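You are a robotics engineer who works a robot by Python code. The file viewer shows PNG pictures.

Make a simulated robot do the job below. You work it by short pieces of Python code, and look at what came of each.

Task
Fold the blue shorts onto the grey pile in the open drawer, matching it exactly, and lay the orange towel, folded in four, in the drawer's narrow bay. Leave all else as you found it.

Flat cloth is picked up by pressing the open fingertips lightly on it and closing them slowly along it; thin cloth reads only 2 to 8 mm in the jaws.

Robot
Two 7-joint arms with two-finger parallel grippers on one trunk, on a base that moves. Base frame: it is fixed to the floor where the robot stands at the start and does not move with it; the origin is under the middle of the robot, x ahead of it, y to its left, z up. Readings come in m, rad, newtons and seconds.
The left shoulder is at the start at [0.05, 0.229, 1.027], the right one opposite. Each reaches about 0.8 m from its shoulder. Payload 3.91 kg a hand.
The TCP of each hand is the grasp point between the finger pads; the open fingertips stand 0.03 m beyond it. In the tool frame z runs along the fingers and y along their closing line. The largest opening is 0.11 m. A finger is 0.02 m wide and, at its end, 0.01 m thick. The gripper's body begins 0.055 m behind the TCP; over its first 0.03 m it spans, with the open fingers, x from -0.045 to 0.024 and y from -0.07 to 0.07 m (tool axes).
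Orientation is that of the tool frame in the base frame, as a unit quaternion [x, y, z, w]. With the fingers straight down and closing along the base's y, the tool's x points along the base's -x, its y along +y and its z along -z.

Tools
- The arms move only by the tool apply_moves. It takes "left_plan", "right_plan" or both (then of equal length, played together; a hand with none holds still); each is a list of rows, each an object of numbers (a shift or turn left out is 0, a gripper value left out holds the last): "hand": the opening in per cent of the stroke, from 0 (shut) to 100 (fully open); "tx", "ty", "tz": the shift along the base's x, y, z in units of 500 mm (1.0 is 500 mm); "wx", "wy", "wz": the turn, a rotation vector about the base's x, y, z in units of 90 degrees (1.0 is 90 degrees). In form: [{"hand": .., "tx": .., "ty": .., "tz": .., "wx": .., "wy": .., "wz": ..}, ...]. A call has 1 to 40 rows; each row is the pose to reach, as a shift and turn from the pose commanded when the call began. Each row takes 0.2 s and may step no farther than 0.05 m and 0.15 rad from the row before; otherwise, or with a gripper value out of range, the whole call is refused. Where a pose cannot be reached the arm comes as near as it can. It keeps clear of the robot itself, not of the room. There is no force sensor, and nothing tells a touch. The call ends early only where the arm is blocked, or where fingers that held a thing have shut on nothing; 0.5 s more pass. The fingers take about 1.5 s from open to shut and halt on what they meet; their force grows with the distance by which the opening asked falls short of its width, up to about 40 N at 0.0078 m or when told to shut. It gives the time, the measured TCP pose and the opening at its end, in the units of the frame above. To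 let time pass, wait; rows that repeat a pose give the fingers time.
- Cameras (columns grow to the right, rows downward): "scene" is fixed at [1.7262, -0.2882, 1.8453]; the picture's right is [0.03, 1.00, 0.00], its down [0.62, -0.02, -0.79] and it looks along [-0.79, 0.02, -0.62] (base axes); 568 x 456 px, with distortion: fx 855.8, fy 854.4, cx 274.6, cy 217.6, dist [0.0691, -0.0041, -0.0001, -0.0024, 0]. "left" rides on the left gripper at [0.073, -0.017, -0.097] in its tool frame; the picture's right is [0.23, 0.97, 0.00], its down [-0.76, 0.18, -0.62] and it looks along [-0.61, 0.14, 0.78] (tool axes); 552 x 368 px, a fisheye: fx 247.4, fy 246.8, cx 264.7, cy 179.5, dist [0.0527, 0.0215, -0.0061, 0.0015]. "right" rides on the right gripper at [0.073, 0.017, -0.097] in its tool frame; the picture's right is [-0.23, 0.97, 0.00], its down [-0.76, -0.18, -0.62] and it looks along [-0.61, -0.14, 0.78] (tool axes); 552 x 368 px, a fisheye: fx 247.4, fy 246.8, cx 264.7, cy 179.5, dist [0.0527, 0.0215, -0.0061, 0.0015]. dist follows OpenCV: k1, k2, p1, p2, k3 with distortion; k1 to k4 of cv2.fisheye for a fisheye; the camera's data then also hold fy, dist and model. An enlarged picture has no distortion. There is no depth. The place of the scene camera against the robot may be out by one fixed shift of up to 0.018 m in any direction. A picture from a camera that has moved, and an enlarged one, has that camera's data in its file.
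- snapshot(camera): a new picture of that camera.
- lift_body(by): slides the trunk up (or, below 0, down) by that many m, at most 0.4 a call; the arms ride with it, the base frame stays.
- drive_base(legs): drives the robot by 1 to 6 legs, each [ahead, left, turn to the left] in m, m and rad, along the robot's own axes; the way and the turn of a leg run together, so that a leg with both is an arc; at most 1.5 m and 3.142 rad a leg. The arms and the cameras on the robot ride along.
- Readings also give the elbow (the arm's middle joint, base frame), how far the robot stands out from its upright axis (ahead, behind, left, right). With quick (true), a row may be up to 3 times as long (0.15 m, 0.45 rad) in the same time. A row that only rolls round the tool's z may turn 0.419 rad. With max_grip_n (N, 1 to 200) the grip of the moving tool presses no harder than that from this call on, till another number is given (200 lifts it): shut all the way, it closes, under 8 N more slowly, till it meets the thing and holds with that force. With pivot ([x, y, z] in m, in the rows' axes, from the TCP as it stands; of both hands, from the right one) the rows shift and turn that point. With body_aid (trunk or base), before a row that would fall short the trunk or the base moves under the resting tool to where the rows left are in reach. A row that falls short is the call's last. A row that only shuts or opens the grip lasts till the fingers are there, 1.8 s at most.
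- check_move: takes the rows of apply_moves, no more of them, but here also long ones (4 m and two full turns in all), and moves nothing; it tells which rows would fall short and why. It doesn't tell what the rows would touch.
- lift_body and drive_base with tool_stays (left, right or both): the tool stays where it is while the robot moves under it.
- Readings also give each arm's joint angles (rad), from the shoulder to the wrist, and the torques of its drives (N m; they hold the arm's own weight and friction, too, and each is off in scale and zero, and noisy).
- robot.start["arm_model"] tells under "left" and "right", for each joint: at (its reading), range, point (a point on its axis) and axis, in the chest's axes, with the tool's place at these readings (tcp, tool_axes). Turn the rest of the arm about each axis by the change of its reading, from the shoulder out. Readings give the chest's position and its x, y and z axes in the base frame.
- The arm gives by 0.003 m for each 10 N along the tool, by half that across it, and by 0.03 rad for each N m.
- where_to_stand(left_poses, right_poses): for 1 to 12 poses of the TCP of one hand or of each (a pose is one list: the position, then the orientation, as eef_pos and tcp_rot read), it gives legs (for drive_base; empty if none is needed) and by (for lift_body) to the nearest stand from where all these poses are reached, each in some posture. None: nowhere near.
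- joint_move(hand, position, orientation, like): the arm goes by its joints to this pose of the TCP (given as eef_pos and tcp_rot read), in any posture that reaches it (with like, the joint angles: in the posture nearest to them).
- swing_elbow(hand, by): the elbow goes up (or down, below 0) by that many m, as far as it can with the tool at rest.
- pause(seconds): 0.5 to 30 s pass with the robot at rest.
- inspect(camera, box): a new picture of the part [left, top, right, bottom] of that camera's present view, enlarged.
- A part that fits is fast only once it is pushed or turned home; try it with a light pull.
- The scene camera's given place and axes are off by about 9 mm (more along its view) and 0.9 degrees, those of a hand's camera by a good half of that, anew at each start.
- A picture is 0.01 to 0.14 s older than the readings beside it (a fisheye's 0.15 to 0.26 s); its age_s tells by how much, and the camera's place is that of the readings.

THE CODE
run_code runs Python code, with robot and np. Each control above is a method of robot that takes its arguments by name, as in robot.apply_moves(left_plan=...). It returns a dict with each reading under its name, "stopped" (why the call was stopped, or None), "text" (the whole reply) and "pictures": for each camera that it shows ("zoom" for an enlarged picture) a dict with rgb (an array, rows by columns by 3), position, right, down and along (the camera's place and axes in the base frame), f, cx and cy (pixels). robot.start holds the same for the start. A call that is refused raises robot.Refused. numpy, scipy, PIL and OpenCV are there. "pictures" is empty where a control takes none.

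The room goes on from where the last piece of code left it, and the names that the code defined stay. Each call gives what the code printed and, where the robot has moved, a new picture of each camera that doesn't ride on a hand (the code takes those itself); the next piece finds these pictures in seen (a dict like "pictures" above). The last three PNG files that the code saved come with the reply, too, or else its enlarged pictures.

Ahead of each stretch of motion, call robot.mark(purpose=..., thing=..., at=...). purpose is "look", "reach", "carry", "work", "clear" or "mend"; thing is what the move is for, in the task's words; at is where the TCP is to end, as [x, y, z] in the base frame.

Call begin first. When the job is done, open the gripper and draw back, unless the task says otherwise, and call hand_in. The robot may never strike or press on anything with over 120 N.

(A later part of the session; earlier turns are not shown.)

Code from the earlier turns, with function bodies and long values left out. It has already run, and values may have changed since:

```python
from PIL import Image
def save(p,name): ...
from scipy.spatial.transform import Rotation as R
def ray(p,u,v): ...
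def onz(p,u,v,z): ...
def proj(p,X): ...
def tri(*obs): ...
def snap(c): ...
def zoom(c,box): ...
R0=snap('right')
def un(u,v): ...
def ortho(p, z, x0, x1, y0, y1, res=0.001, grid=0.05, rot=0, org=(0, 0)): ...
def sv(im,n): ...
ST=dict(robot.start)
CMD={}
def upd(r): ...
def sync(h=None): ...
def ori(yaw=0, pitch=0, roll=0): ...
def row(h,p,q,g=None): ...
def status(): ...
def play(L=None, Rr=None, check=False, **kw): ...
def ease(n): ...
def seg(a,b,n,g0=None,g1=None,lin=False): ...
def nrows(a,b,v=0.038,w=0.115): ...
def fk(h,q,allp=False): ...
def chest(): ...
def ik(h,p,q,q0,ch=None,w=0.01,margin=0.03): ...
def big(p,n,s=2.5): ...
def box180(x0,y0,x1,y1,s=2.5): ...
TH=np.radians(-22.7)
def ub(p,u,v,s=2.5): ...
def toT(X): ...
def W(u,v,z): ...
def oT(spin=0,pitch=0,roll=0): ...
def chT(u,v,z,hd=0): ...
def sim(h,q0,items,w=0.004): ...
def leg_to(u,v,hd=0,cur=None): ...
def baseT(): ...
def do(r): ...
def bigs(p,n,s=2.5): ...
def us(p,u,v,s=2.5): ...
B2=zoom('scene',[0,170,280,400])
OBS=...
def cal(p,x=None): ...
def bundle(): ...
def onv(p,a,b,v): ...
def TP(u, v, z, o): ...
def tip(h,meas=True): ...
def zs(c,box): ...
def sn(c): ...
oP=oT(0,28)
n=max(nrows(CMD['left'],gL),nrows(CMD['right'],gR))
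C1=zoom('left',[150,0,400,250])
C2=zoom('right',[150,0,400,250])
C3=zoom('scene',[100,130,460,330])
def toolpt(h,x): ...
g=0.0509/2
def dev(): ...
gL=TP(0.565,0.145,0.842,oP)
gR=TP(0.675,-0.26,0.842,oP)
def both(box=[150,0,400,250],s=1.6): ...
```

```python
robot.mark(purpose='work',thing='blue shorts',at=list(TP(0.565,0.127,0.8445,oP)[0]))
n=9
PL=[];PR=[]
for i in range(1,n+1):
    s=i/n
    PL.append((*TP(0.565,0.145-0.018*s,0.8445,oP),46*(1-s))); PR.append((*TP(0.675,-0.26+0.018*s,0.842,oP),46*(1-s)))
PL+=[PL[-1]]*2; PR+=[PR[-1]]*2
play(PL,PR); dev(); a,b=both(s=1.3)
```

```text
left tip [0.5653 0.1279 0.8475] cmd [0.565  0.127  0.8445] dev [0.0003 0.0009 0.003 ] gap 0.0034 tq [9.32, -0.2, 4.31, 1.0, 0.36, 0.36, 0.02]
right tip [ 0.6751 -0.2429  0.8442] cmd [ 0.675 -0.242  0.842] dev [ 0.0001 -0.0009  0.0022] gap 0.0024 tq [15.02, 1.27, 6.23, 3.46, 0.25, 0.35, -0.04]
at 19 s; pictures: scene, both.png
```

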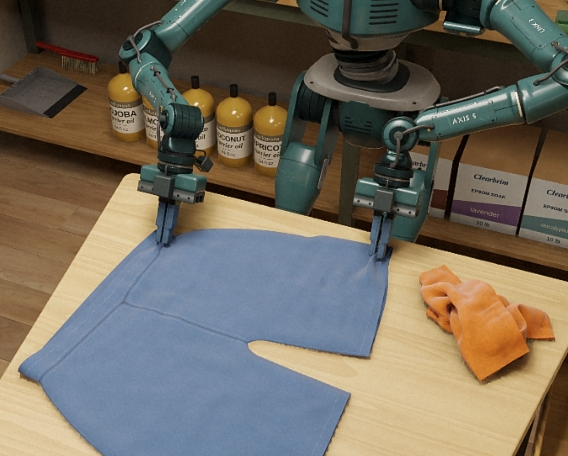

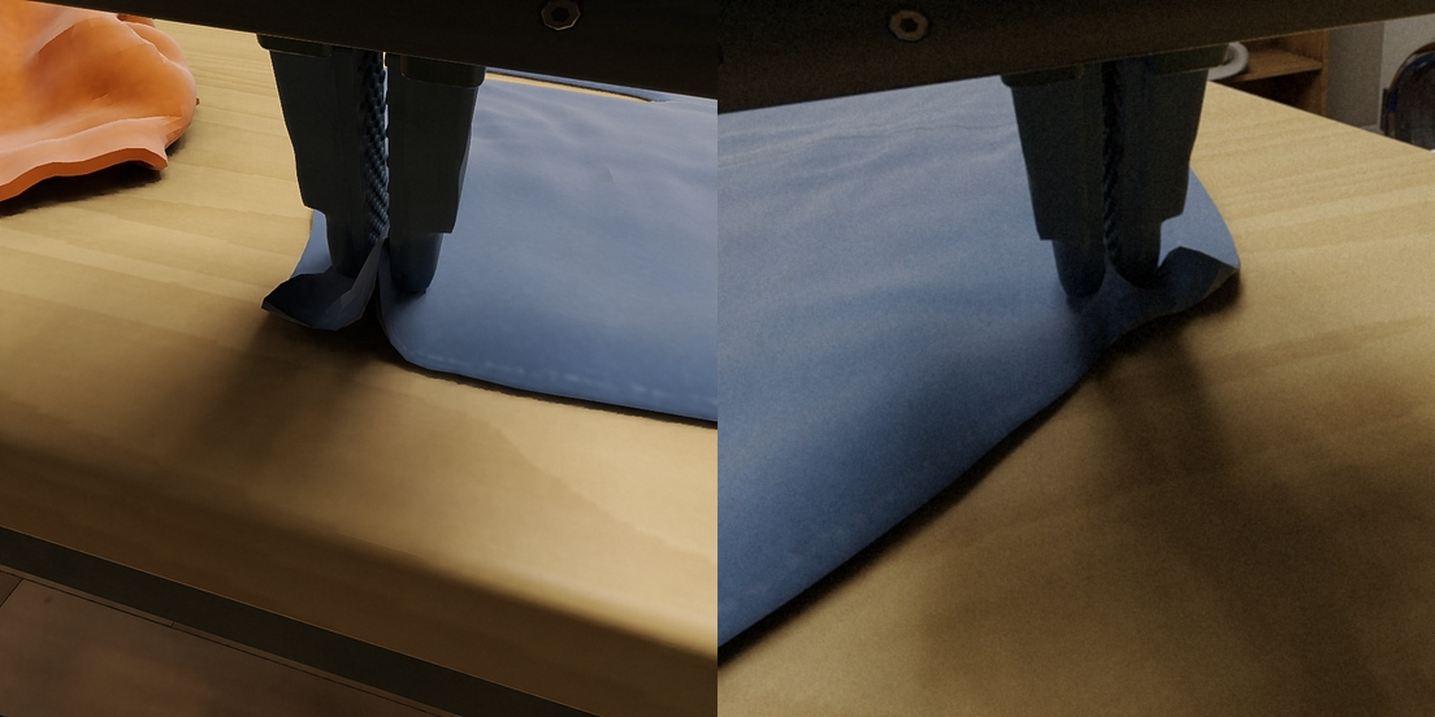

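```python
from scipy.interpolate import PchipInterpolator
from scipy.spatial.transform import Slerp
def path(h,keys,n,g=None,lin=False):
    # keys: list of (u,v,z,orientation) for the fingertip, evenly timed; starts at the commanded pose
    P=[tip(h,False)]+[np.array(k[:3],float) for k in keys]; O=R.concatenate([CMD[h][1]]+[k[3] for k in keys])
    t=np.linspace(0,1,len(P)); f=PchipInterpolator(t,np.array(P)); sl=Slerp(t,O)
    ss=np.arange(1,n+1)/n if lin else ease(n); out=[]
    for s in np.clip(ss,0,1):
        gg=None if g is None else (g if np.isscalar(g) else float(np.interp(s,np.linspace(0,1,len(g)),g)))
        out.append((*TP(*f(s),sl(s)),gg))
    return out
robot.mark(purpose='work',thing='blue shorts',at=list(TP(0.49,0.127,0.95,oP)[0]))
PL=path('left',[(0.545,0.127,0.89,oP),(0.49,0.125,0.95,oP)],8)
PR=path('right',[(0.652,-0.242,0.875,oP),(0.588,-0.24,0.90,oP)],8)
play(PL,PR); dev(); a,b=both([100,0,450,300],s=1.3)
```

```text
left tip [0.4895 0.1259 0.9499] cmd [0.49  0.125 0.95 ] dev [-0.0005  0.0009 -0.0001] gap 0.0034 tq [9.95, -1.32, 5.16, -0.33, -0.42, 0.09, -0.05]
right tip [ 0.5878 -0.2404  0.8999] cmd [ 0.588 -0.24   0.9  ] dev [-0.0002 -0.0004 -0.0001] gap 0.0024 tq [14.86, 1.94, 8.4, 2.53, -0.47, 0.33, -0.09]
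at 21 s; pictures: scene, both.png
```

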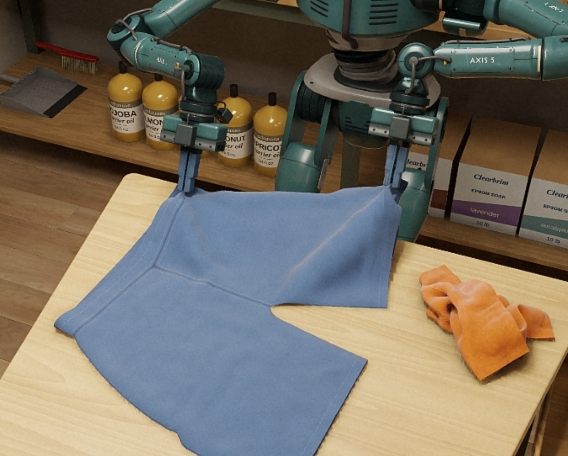

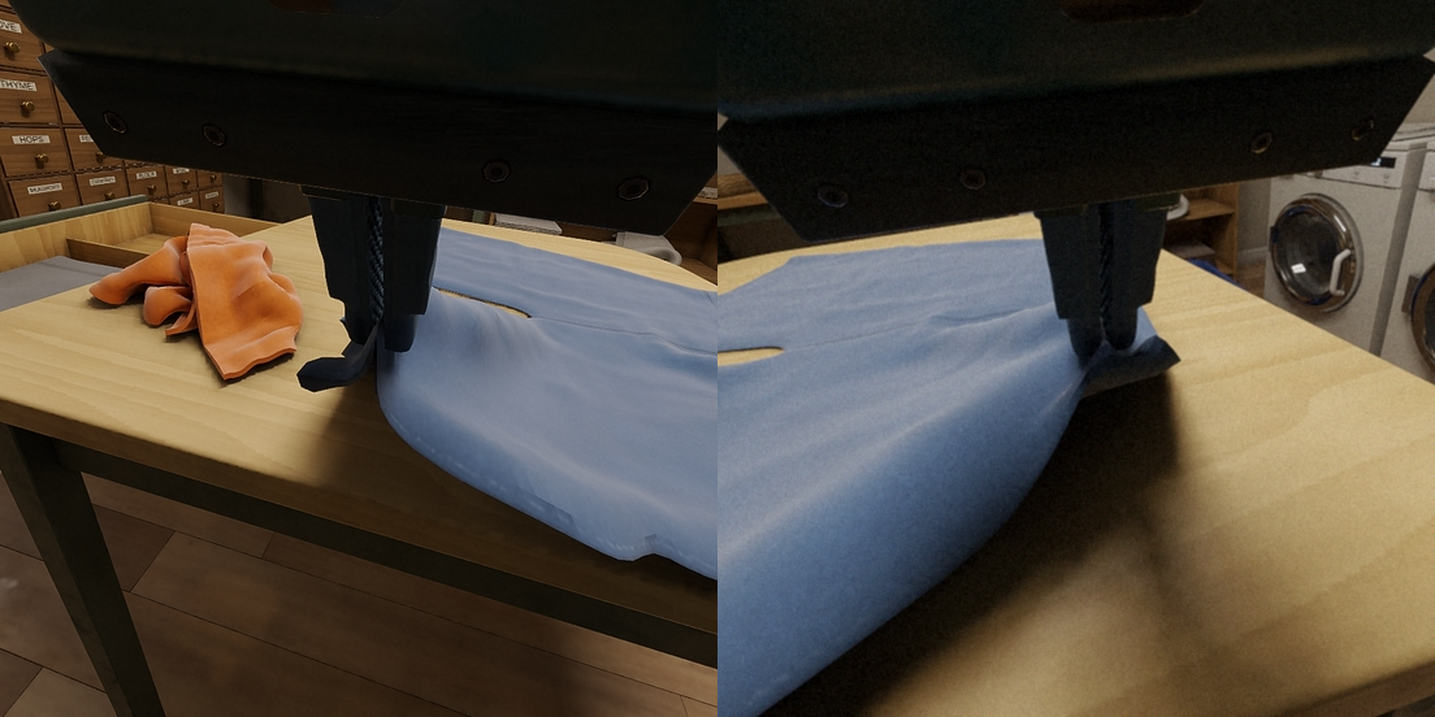

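```python
def top(z=0.843,name='o1.png',box=(0.4,1.2,-0.45,0.55),res=0.001):
    p=sn('scene'); sv(ortho(p,z,*box,rot=TH,res=res),name); return p
p=top()
```

```text
at 21 s; pictures: o1.png
```

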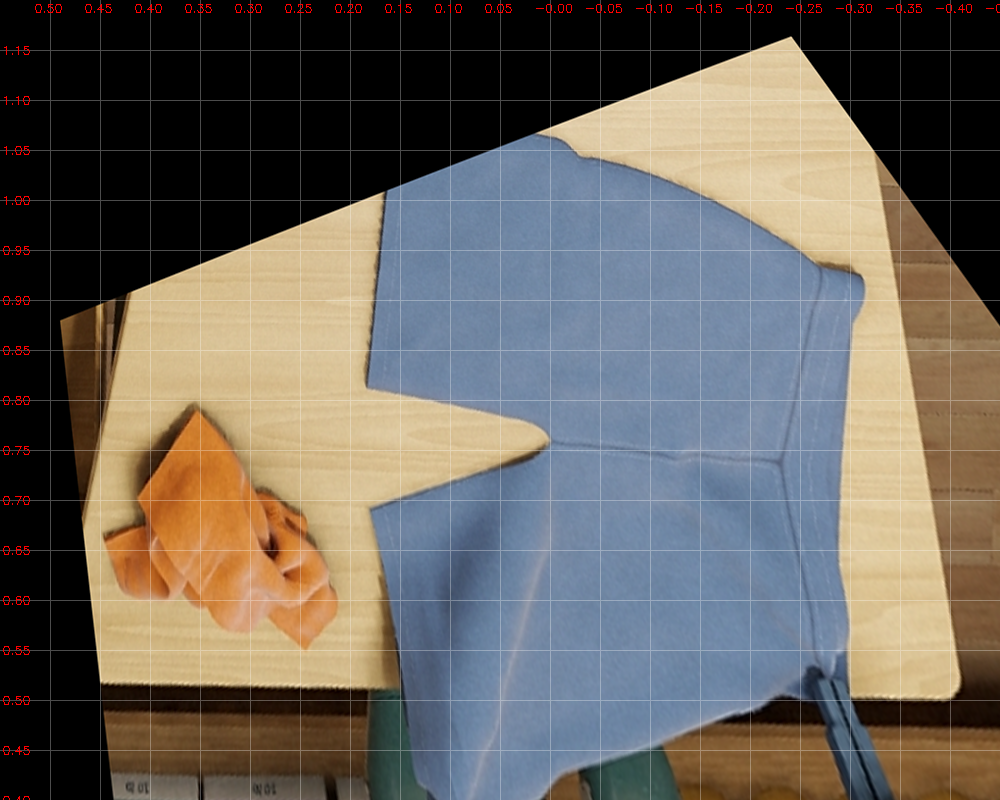

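```python
PL=path('left',[(0.435,0.125,0.99,oT(0,15)),(0.38,0.125,1.035,oT(0,3))],8)
PR=path('right',[(0.535,-0.24,0.925,oT(0,20)),(0.48,-0.24,0.955,oT(0,10))],8)
r=play(PL,PR,check=True)
if 'every row' in r['text']:
    robot.mark(purpose='work',thing='blue shorts',at=list(PL[-1][0]))
    play(PL,PR); dev(); status(); a,b=both([100,0,450,300],s=1.3); p=top()
```

```text
every row is in reach
left tip [0.3801 0.1254 1.0352] cmd [0.38  0.125 1.035] dev [0.0001 0.0004 0.0002] gap 0.0034 tq [8.44, -1.53, 4.3, -2.81, 0.04, -0.02, -0.06]
right tip [ 0.4799 -0.2401  0.9548] cmd [ 0.48  -0.24   0.955] dev [-0.0001 -0.0001 -0.0002] gap 0.0024 tq [13.33, 1.89, 8.29, 1.26, -0.17, -0.17, -0.04]
left [ 0.3978 -0.0304  1.0652] cmd [ 0.3974 -0.0307  1.065 ] rot err 0.007 gap 0.0034 q [1.895, 0.96, -1.602, 2.417, 1.824, -1.581, 1.459] elbow [0.4552, 0.2659, 1.2441]
right [ 0.3453 -0.4045  0.9843] cmd [ 0.3454 -0.4046  0.9845] rot err 0.008 gap 0.0024 q [1.018, 0.841, -0.979, 2.201, 1.19, -1.843, 1.161] elbow [0.1061, -0.5851, 1.077]
base [0.0594, -0.0772, -0.395] chest [0.0566, -0.0776, 1.1828] out [0.42, 0.3, 0.53, 0.52] t 23.4
at 24 s; pictures: scene, both.png, o1.png
```

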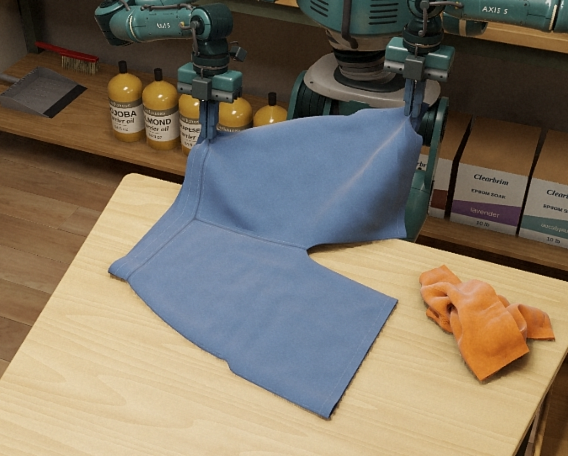

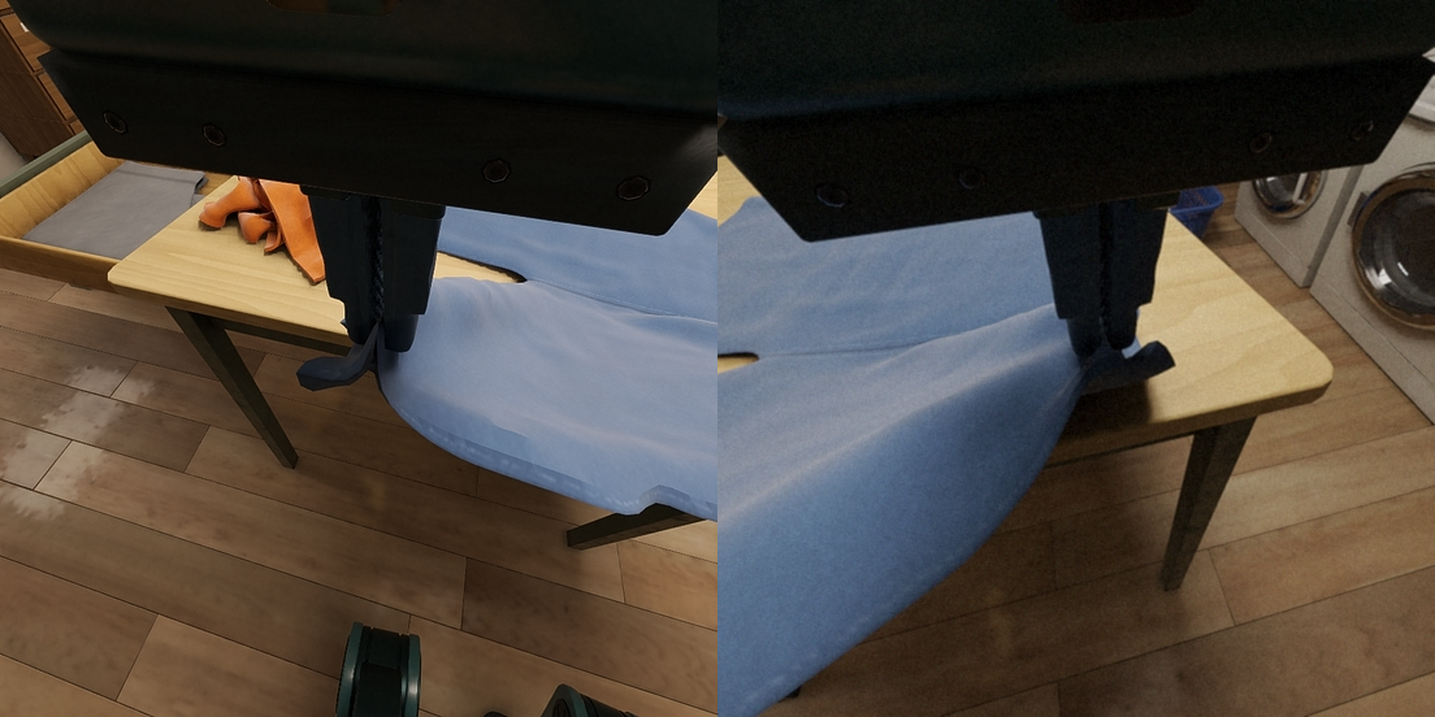

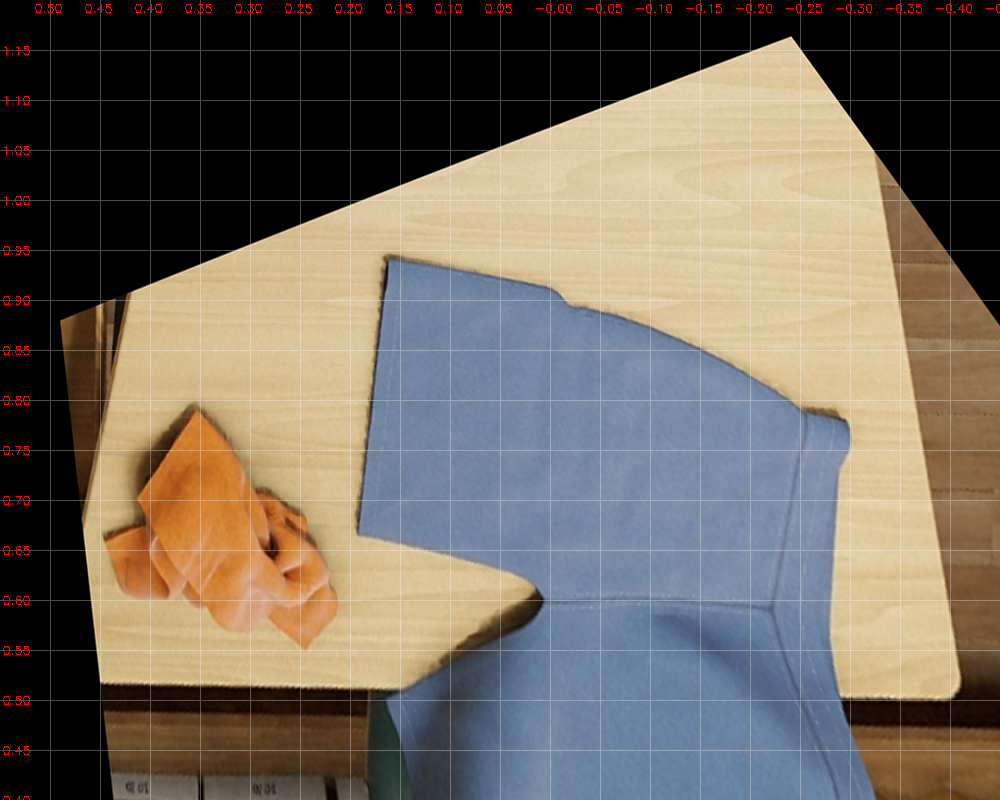

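```python
robot.mark(purpose='work',thing='blue shorts',at=list(TP(0.68,0.12,1.09,oT(0,0))[0]))
play(path('left',[(0.455,0.12,1.09,oT(0,3))],3))
do(robot.drive_base(legs=[[0.22,0,0]])); print(baseT()); dev(); status(); p=top()
```

```text
(array([ 0.3055, -0.0521]), np.float64(0.24))
left tip [0.6749 0.1217 1.0896] cmd [0.6749 0.1217 1.0896] dev [0. 0. 0.] gap 0.0034 tq [11.58, -1.77, 5.85, -2.53, 0.11, -0.04, -0.03]
right tip [ 0.7015 -0.2386  0.9547] cmd [ 0.7015 -0.2386  0.9547] dev [0. 0. 0.] gap 0.0024 tq [12.69, 2.24, 7.9, 1.13, -0.12, 0.04, -0.04]
left [ 0.6682 -0.1476  1.1196] cmd [ 0.6682 -0.1476  1.1196] rot err 0.000 gap 0.0034 q [1.936, 0.845, -1.546, 2.087, 1.883, -1.693, 1.267] elbow [0.668, 0.1531, 1.262]
right [ 0.5503 -0.4887  0.9842] cmd [ 0.5503 -0.4887  0.9842] rot err 0.000 gap 0.0024 q [1.018, 0.841, -0.979, 2.201, 1.19, -1.843, 1.161] elbow [0.3109, -0.67, 1.077]
base [0.2617, -0.1659, -0.392] chest [0.2606, -0.1628, 1.1828] out [0.42, 0.3, 0.51, 0.52] t 27.1
at 28 s; pictures: scene, o1.png
```

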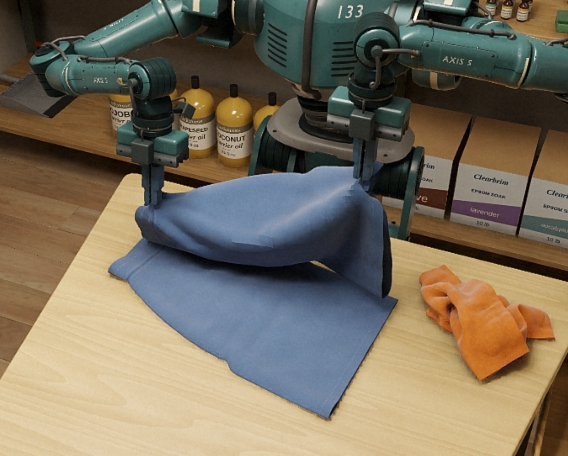

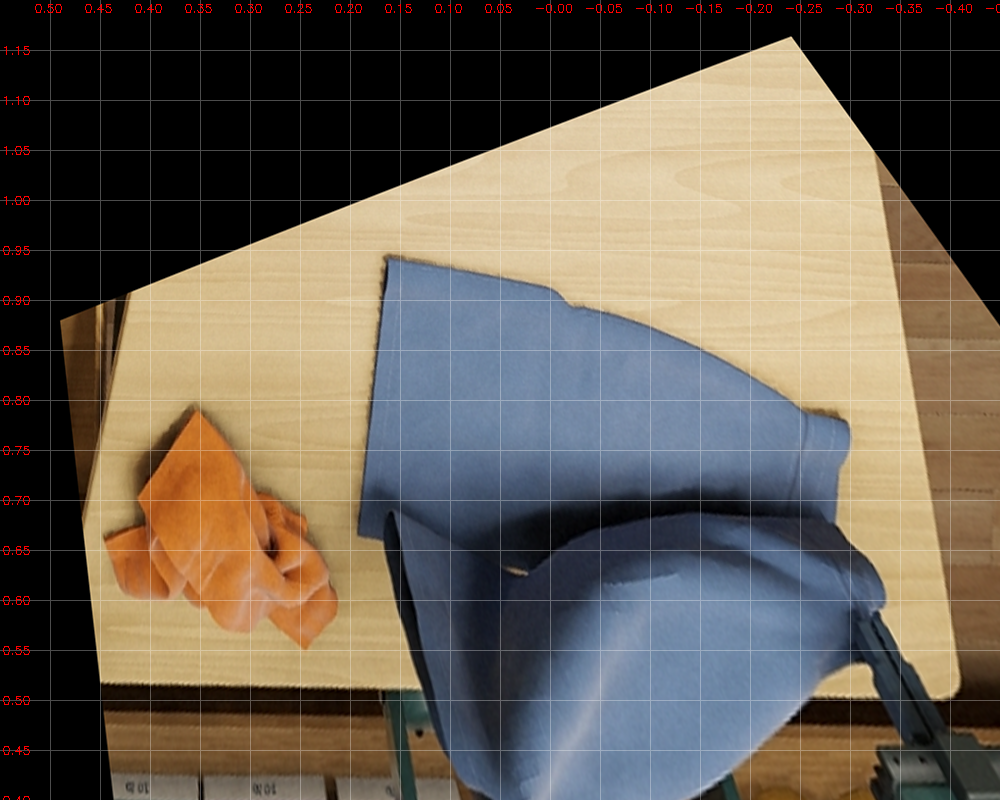

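```python
a=sn('left'); b=sn('right'); big(a,'l.png',2); big(b,'r.png',2); z=zs('scene',[90,130,430,430]); bigs(z,'z1.png',2)
```

```text
at 29 s; pictures: l.png, r.png, z1.png
```

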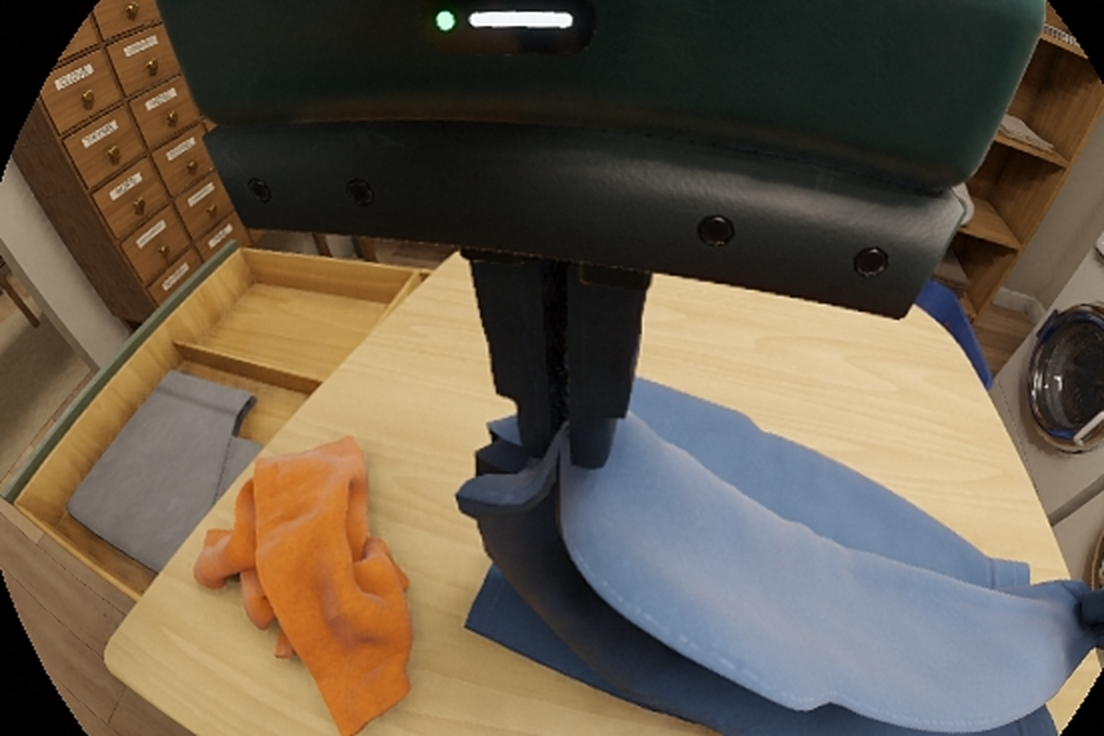

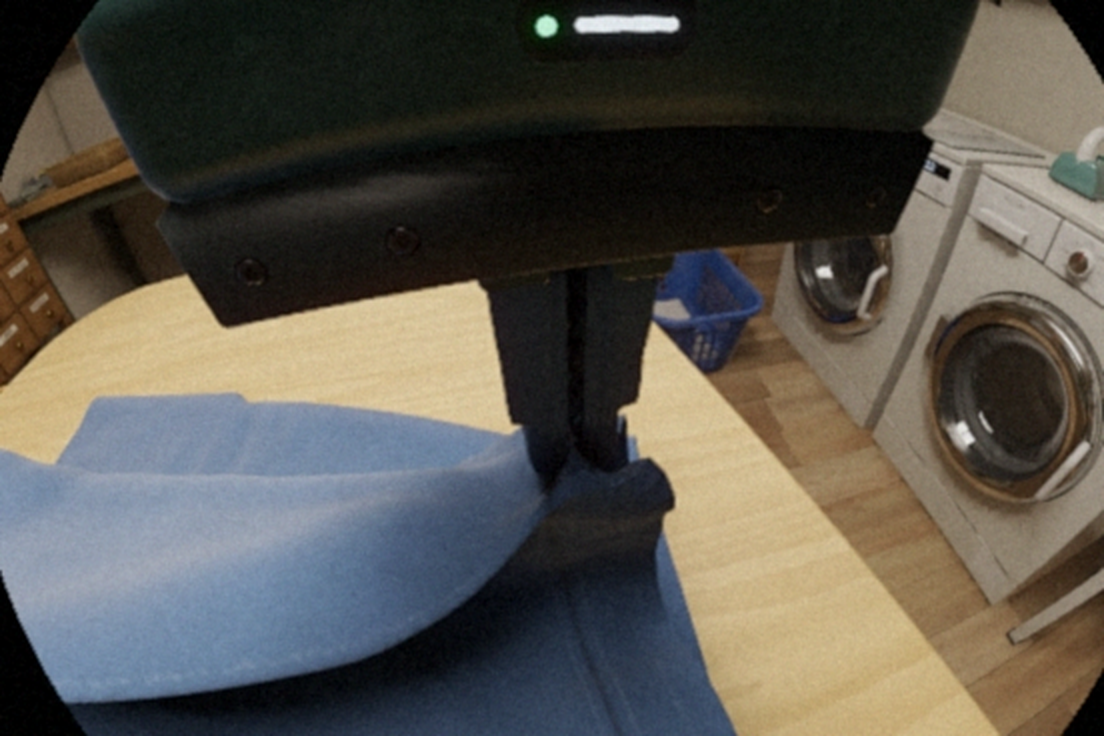

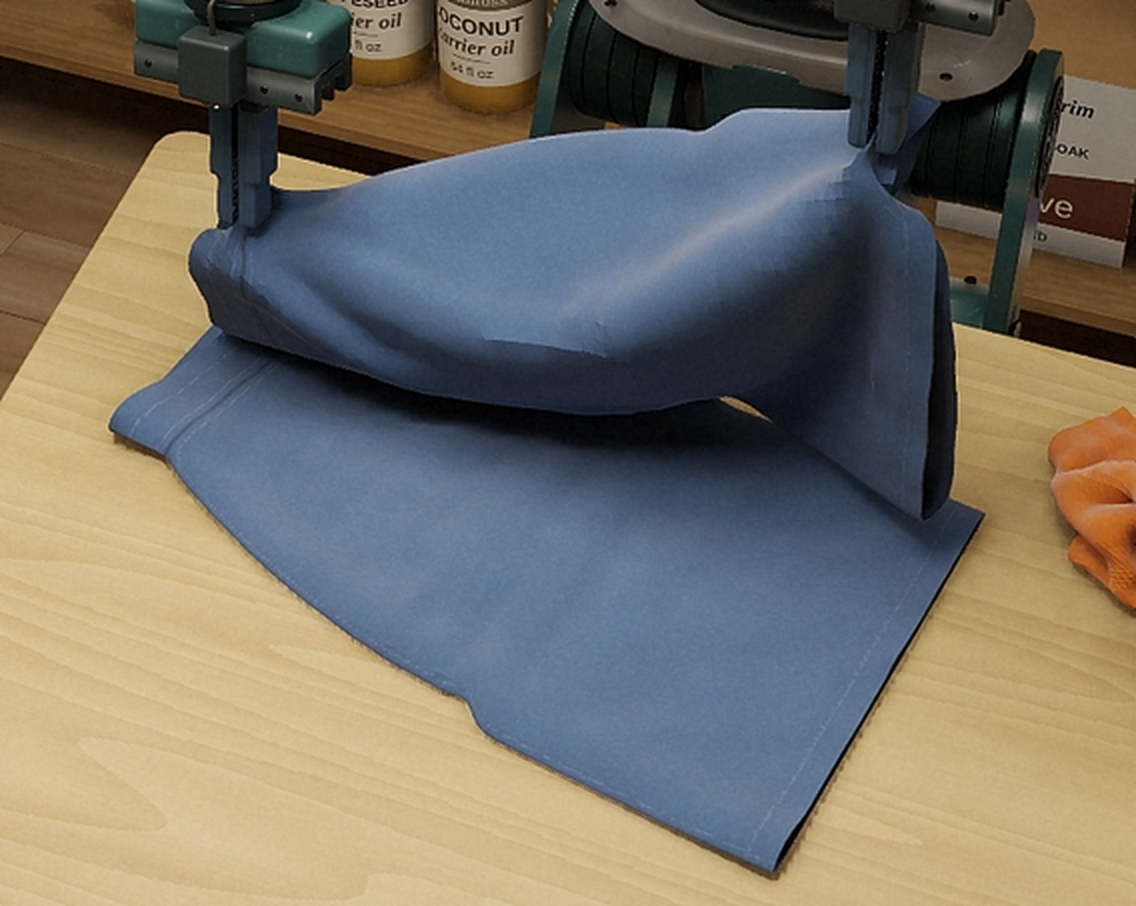

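```python
for tl,tr in [(-40,-45),(-30,-35),(-22,-28)]:
    PL=path('left',[(0.745,0.118,1.07,oT(0,tl*0.6)),(0.80,0.116,1.025,oT(0,tl))],9)
    PR=path('right',[(0.718,-0.242,0.945,oT(0,tr*0.5)),(0.735,-0.245,0.925,oT(0,tr))],9)
    print(tl,tr); r=play(PL,PR,check=True)
```

```text
-40 -45
every row is in reach
-30 -35
every row is in reach
-22 -28
every row is in reach
at 29 s; pictures: scene
```

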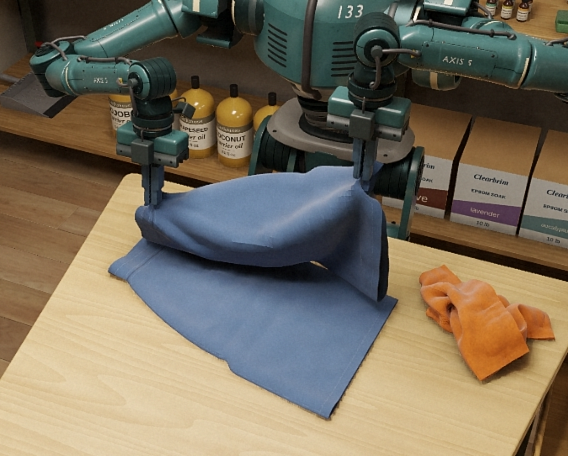

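```python
tl,tr=-38,-45
PL=path('left',[(0.745,0.12,1.07,oT(0,tl*0.6)),(0.80,0.12,1.025,oT(0,tl))],10)
PR=path('right',[(0.718,-0.243,0.945,oT(0,tr*0.5)),(0.735,-0.246,0.925,oT(0,tr))],10)
robot.mark(purpose='work',thing='blue shorts',at=list(PL[-1][0]))
play(PL,PR); dev(); status()
a=sn('left'); big(a,'l.png',2); z=zs('scene',[90,130,430,430]); bigs(z,'z1.png',2); p=top()
```

```text
left tip [0.8    0.1201 1.0249] cmd [0.8   0.12  1.025] dev [ 0.      0.0001 -0.0001] gap 0.0034 tq [18.49, -0.47, 3.87, -3.26, 0.11, -0.52, 0.01]
right tip [ 0.7352 -0.246   0.9254] cmd [ 0.735 -0.246  0.925] dev [0.0002 0.     0.0004] gap 0.0024 tq [19.67, 0.95, 7.76, 0.3, 0.46, -0.69, -0.05]
left [ 0.8013 -0.2051  1.0486] cmd [ 0.8014 -0.2051  1.0486] rot err 0.004 gap 0.0034 q [1.787, 0.187, -2.155, 0.707, 2.398, -2.009, 0.445] elbow [0.6901, -0.049, 1.2391]
right [ 0.6027 -0.5188  0.9468] cmd [ 0.6027 -0.5188  0.9462] rot err 0.007 gap 0.0024 q [1.452, 0.461, -1.707, 1.061, 2.028, -1.991, 0.663] elbow [0.435, -0.6129, 1.1471]
base [0.2622, -0.1661, -0.392] chest [0.2606, -0.1627, 1.1832] out [0.69, 0.3, 0.34, 0.42] t 31.3
at 32 s; pictures: scene, l.png, z1.png, o1.png
```

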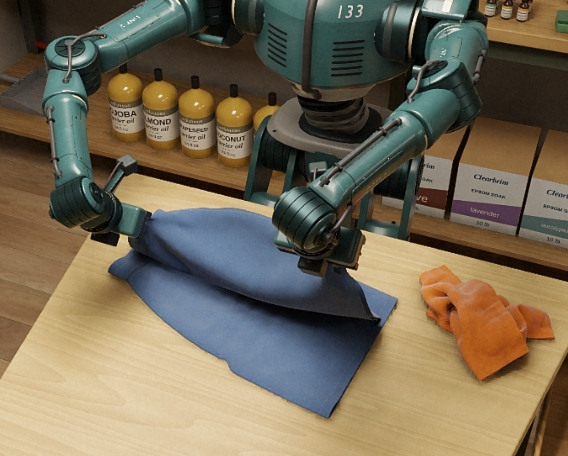

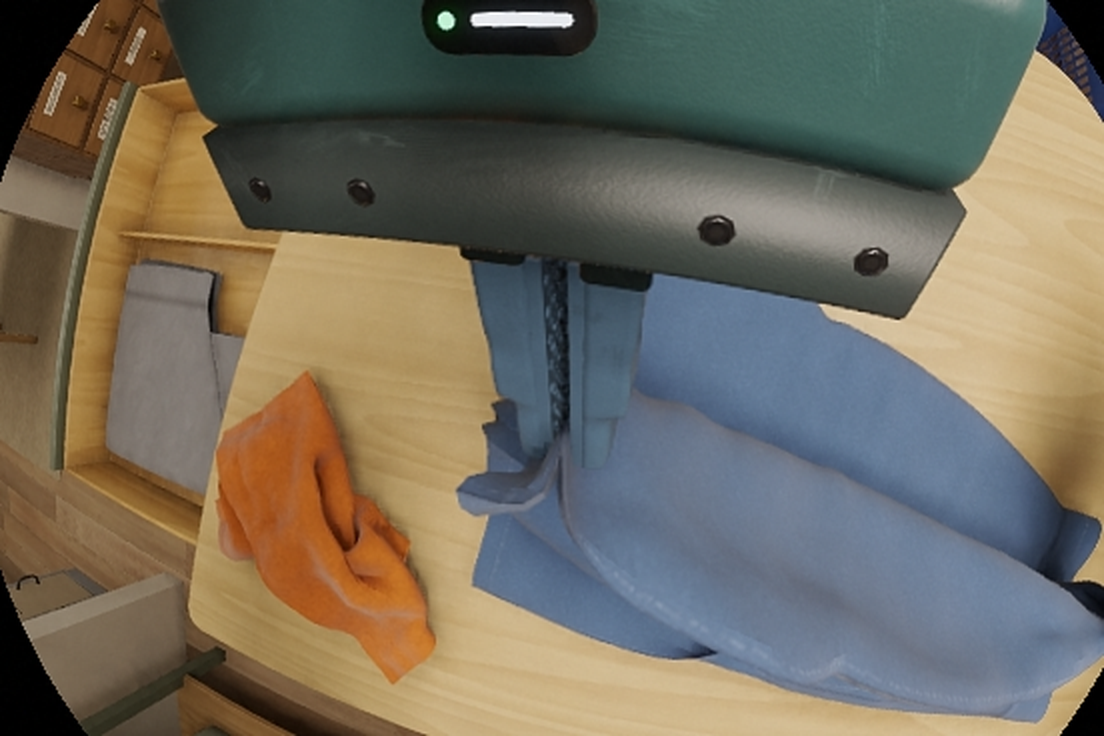

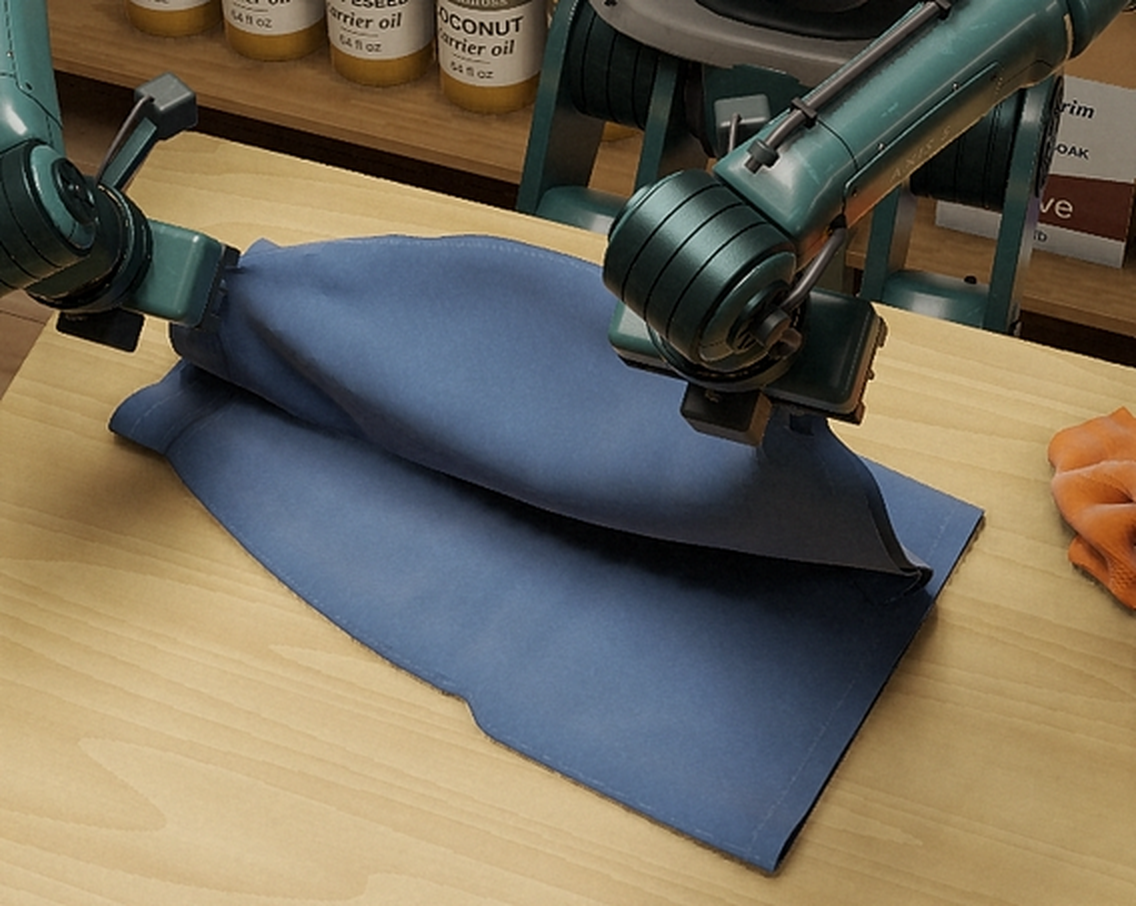

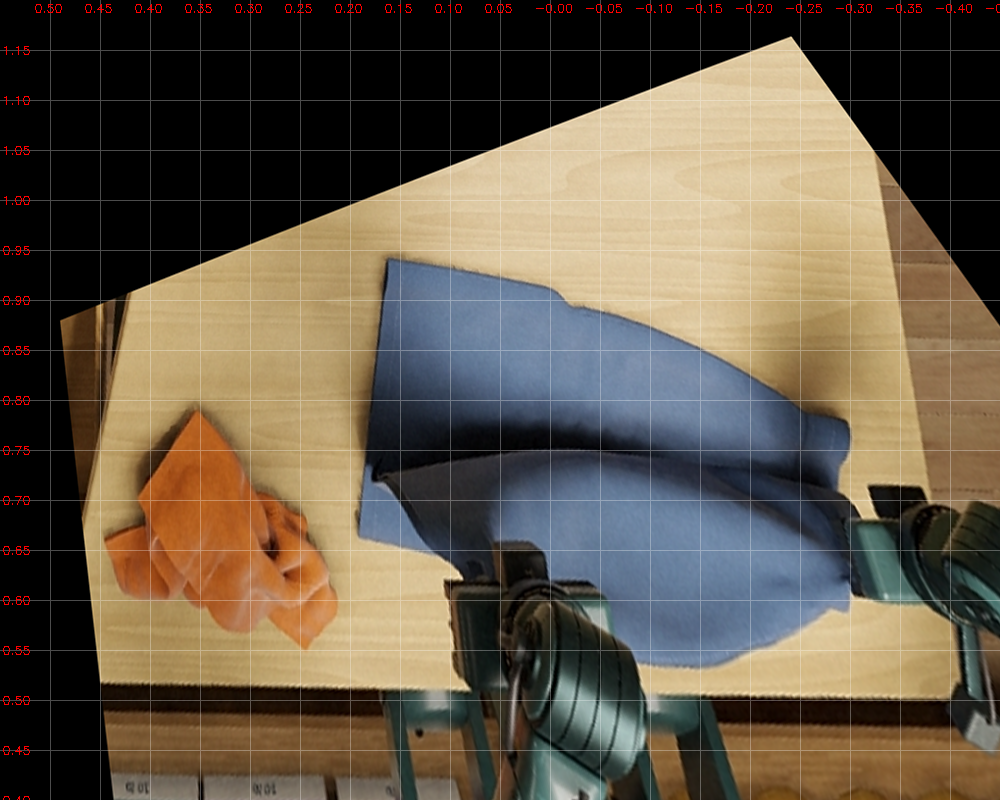

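```python
a=zs('left',[30,0,330,220]); big(a,'l.png',2.2); b=zs('right',[200,0,552,220]); big(b,'r.png',2.2); z=zs('scene',[290,240,410,360]); bigs(z,'z1.png',2)
```

```text
at 32 s; pictures: l.png, r.png, z1.png
```

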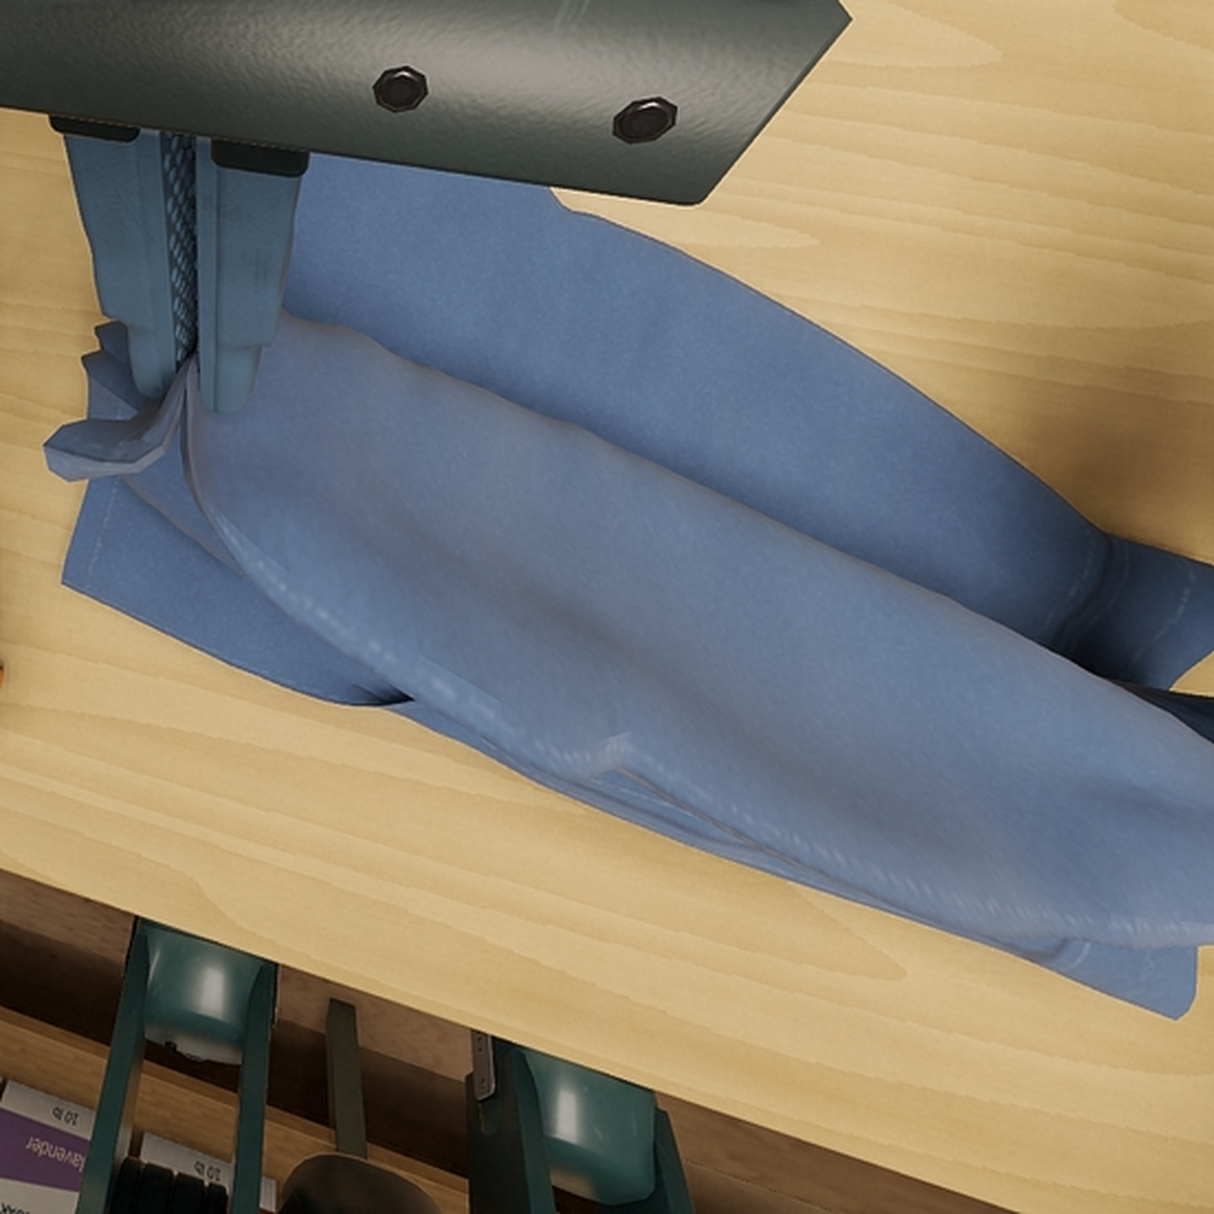

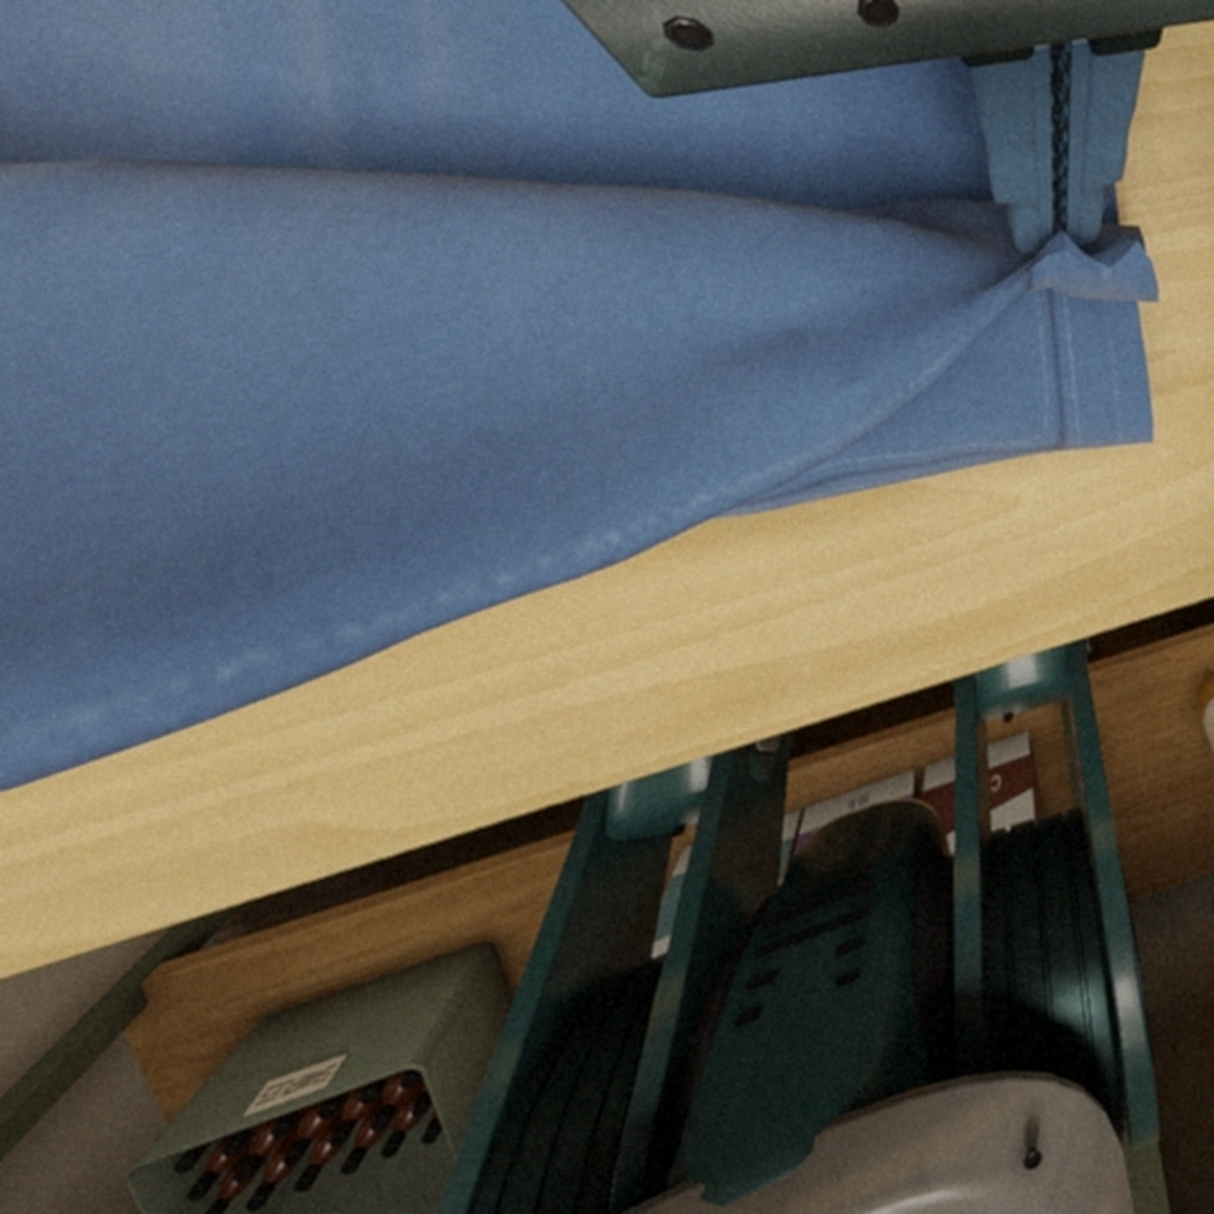

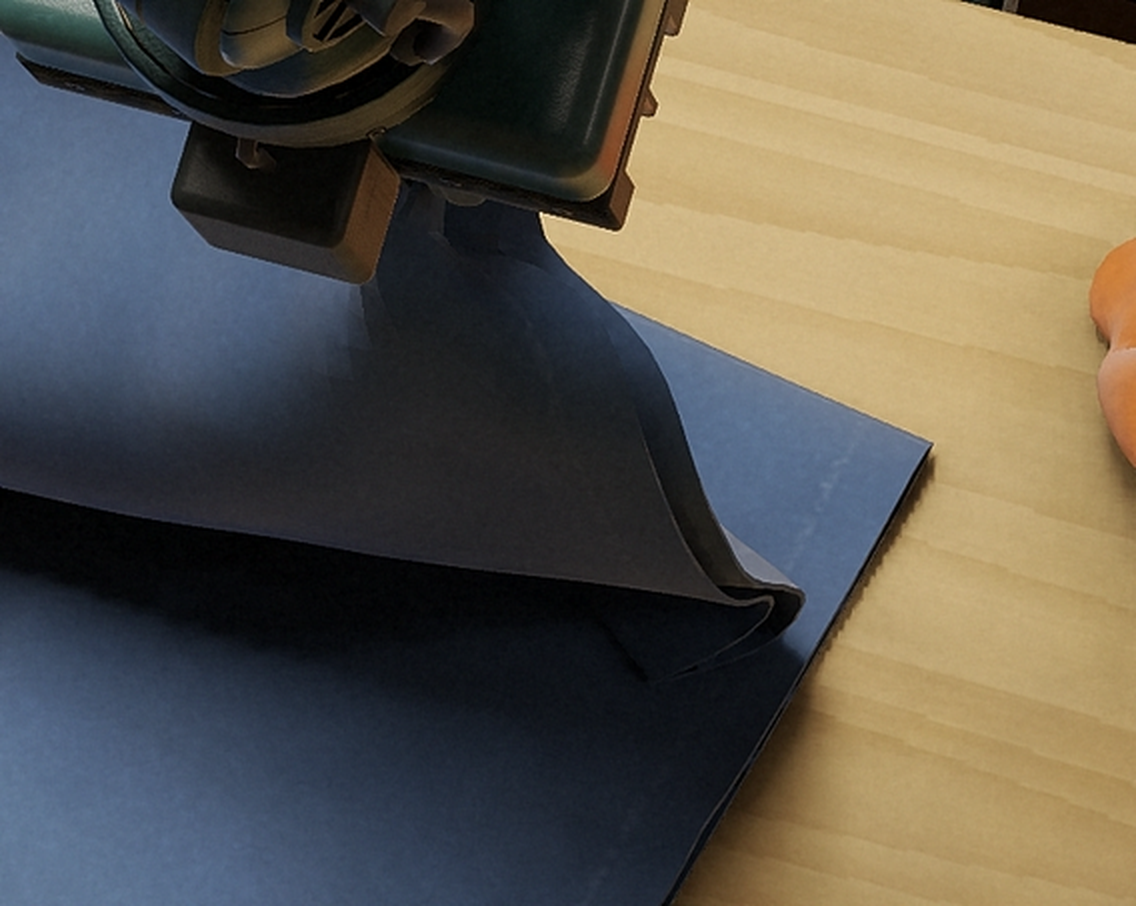

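```python
print(toT(onz(*us(z,650,680,2),0.848)))
PL=path('left',[(0.735,0.119,1.095,oT(0,-40)),(0.645,0.119,1.122,oT(0,-42))],6)
PR=path('right',[(0.70,-0.244,0.965,oT(0,-48)),(0.655,-0.243,0.988,oT(0,-52))],6)
r=play(PL,PR,check=True)
if 'every row' in r['text']:
    robot.mark(purpose='mend',thing='blue shorts',at=list(PL[-1][0]))
    play(PL,PR); dev(); status()
    a=sn('left'); big(a,'l.png',2); z=zs('scene',[90,130,430,430]); bigs(z,'z1.png',2); p=top()
```

```text
[0.7603 0.1572 0.848 ]
every row is in reach
left tip [0.6452 0.1195 1.1225] cmd [0.645 0.119 1.122] dev [0.0002 0.0005 0.0005] gap 0.0034 tq [12.95, -2.25, 5.88, -3.48, 0.59, -0.55, -0.12]
right tip [ 0.6552 -0.2432  0.9881] cmd [ 0.655 -0.243  0.988] dev [ 0.0002 -0.0002  0.0001] gap 0.0024 tq [17.57, -0.22, 8.29, -0.1, 0.76, -0.7, -0.08]
left [ 0.6598 -0.1464  1.1449] cmd [ 0.6595 -0.1469  1.1443] rot err 0.006 gap 0.0034 q [2.169, 0.565, -2.098, 1.595, 2.623, -1.883, 0.892] elbow [0.664, 0.0809, 1.3269]
right [ 0.5324 -0.4862  1.0066] cmd [ 0.5323 -0.4861  1.0065] rot err 0.005 gap 0.0024 q [1.656, 0.62, -1.892, 1.468, 2.339, -1.939, 0.866] elbow [0.3991, -0.646, 1.199]
base [0.2622, -0.1661, -0.392] chest [0.2608, -0.1629, 1.1826] out [0.58, 0.3, 0.46, 0.46] t 33.6
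at 36 s; pictures: scene, l.png, z1.png, o1.png
```

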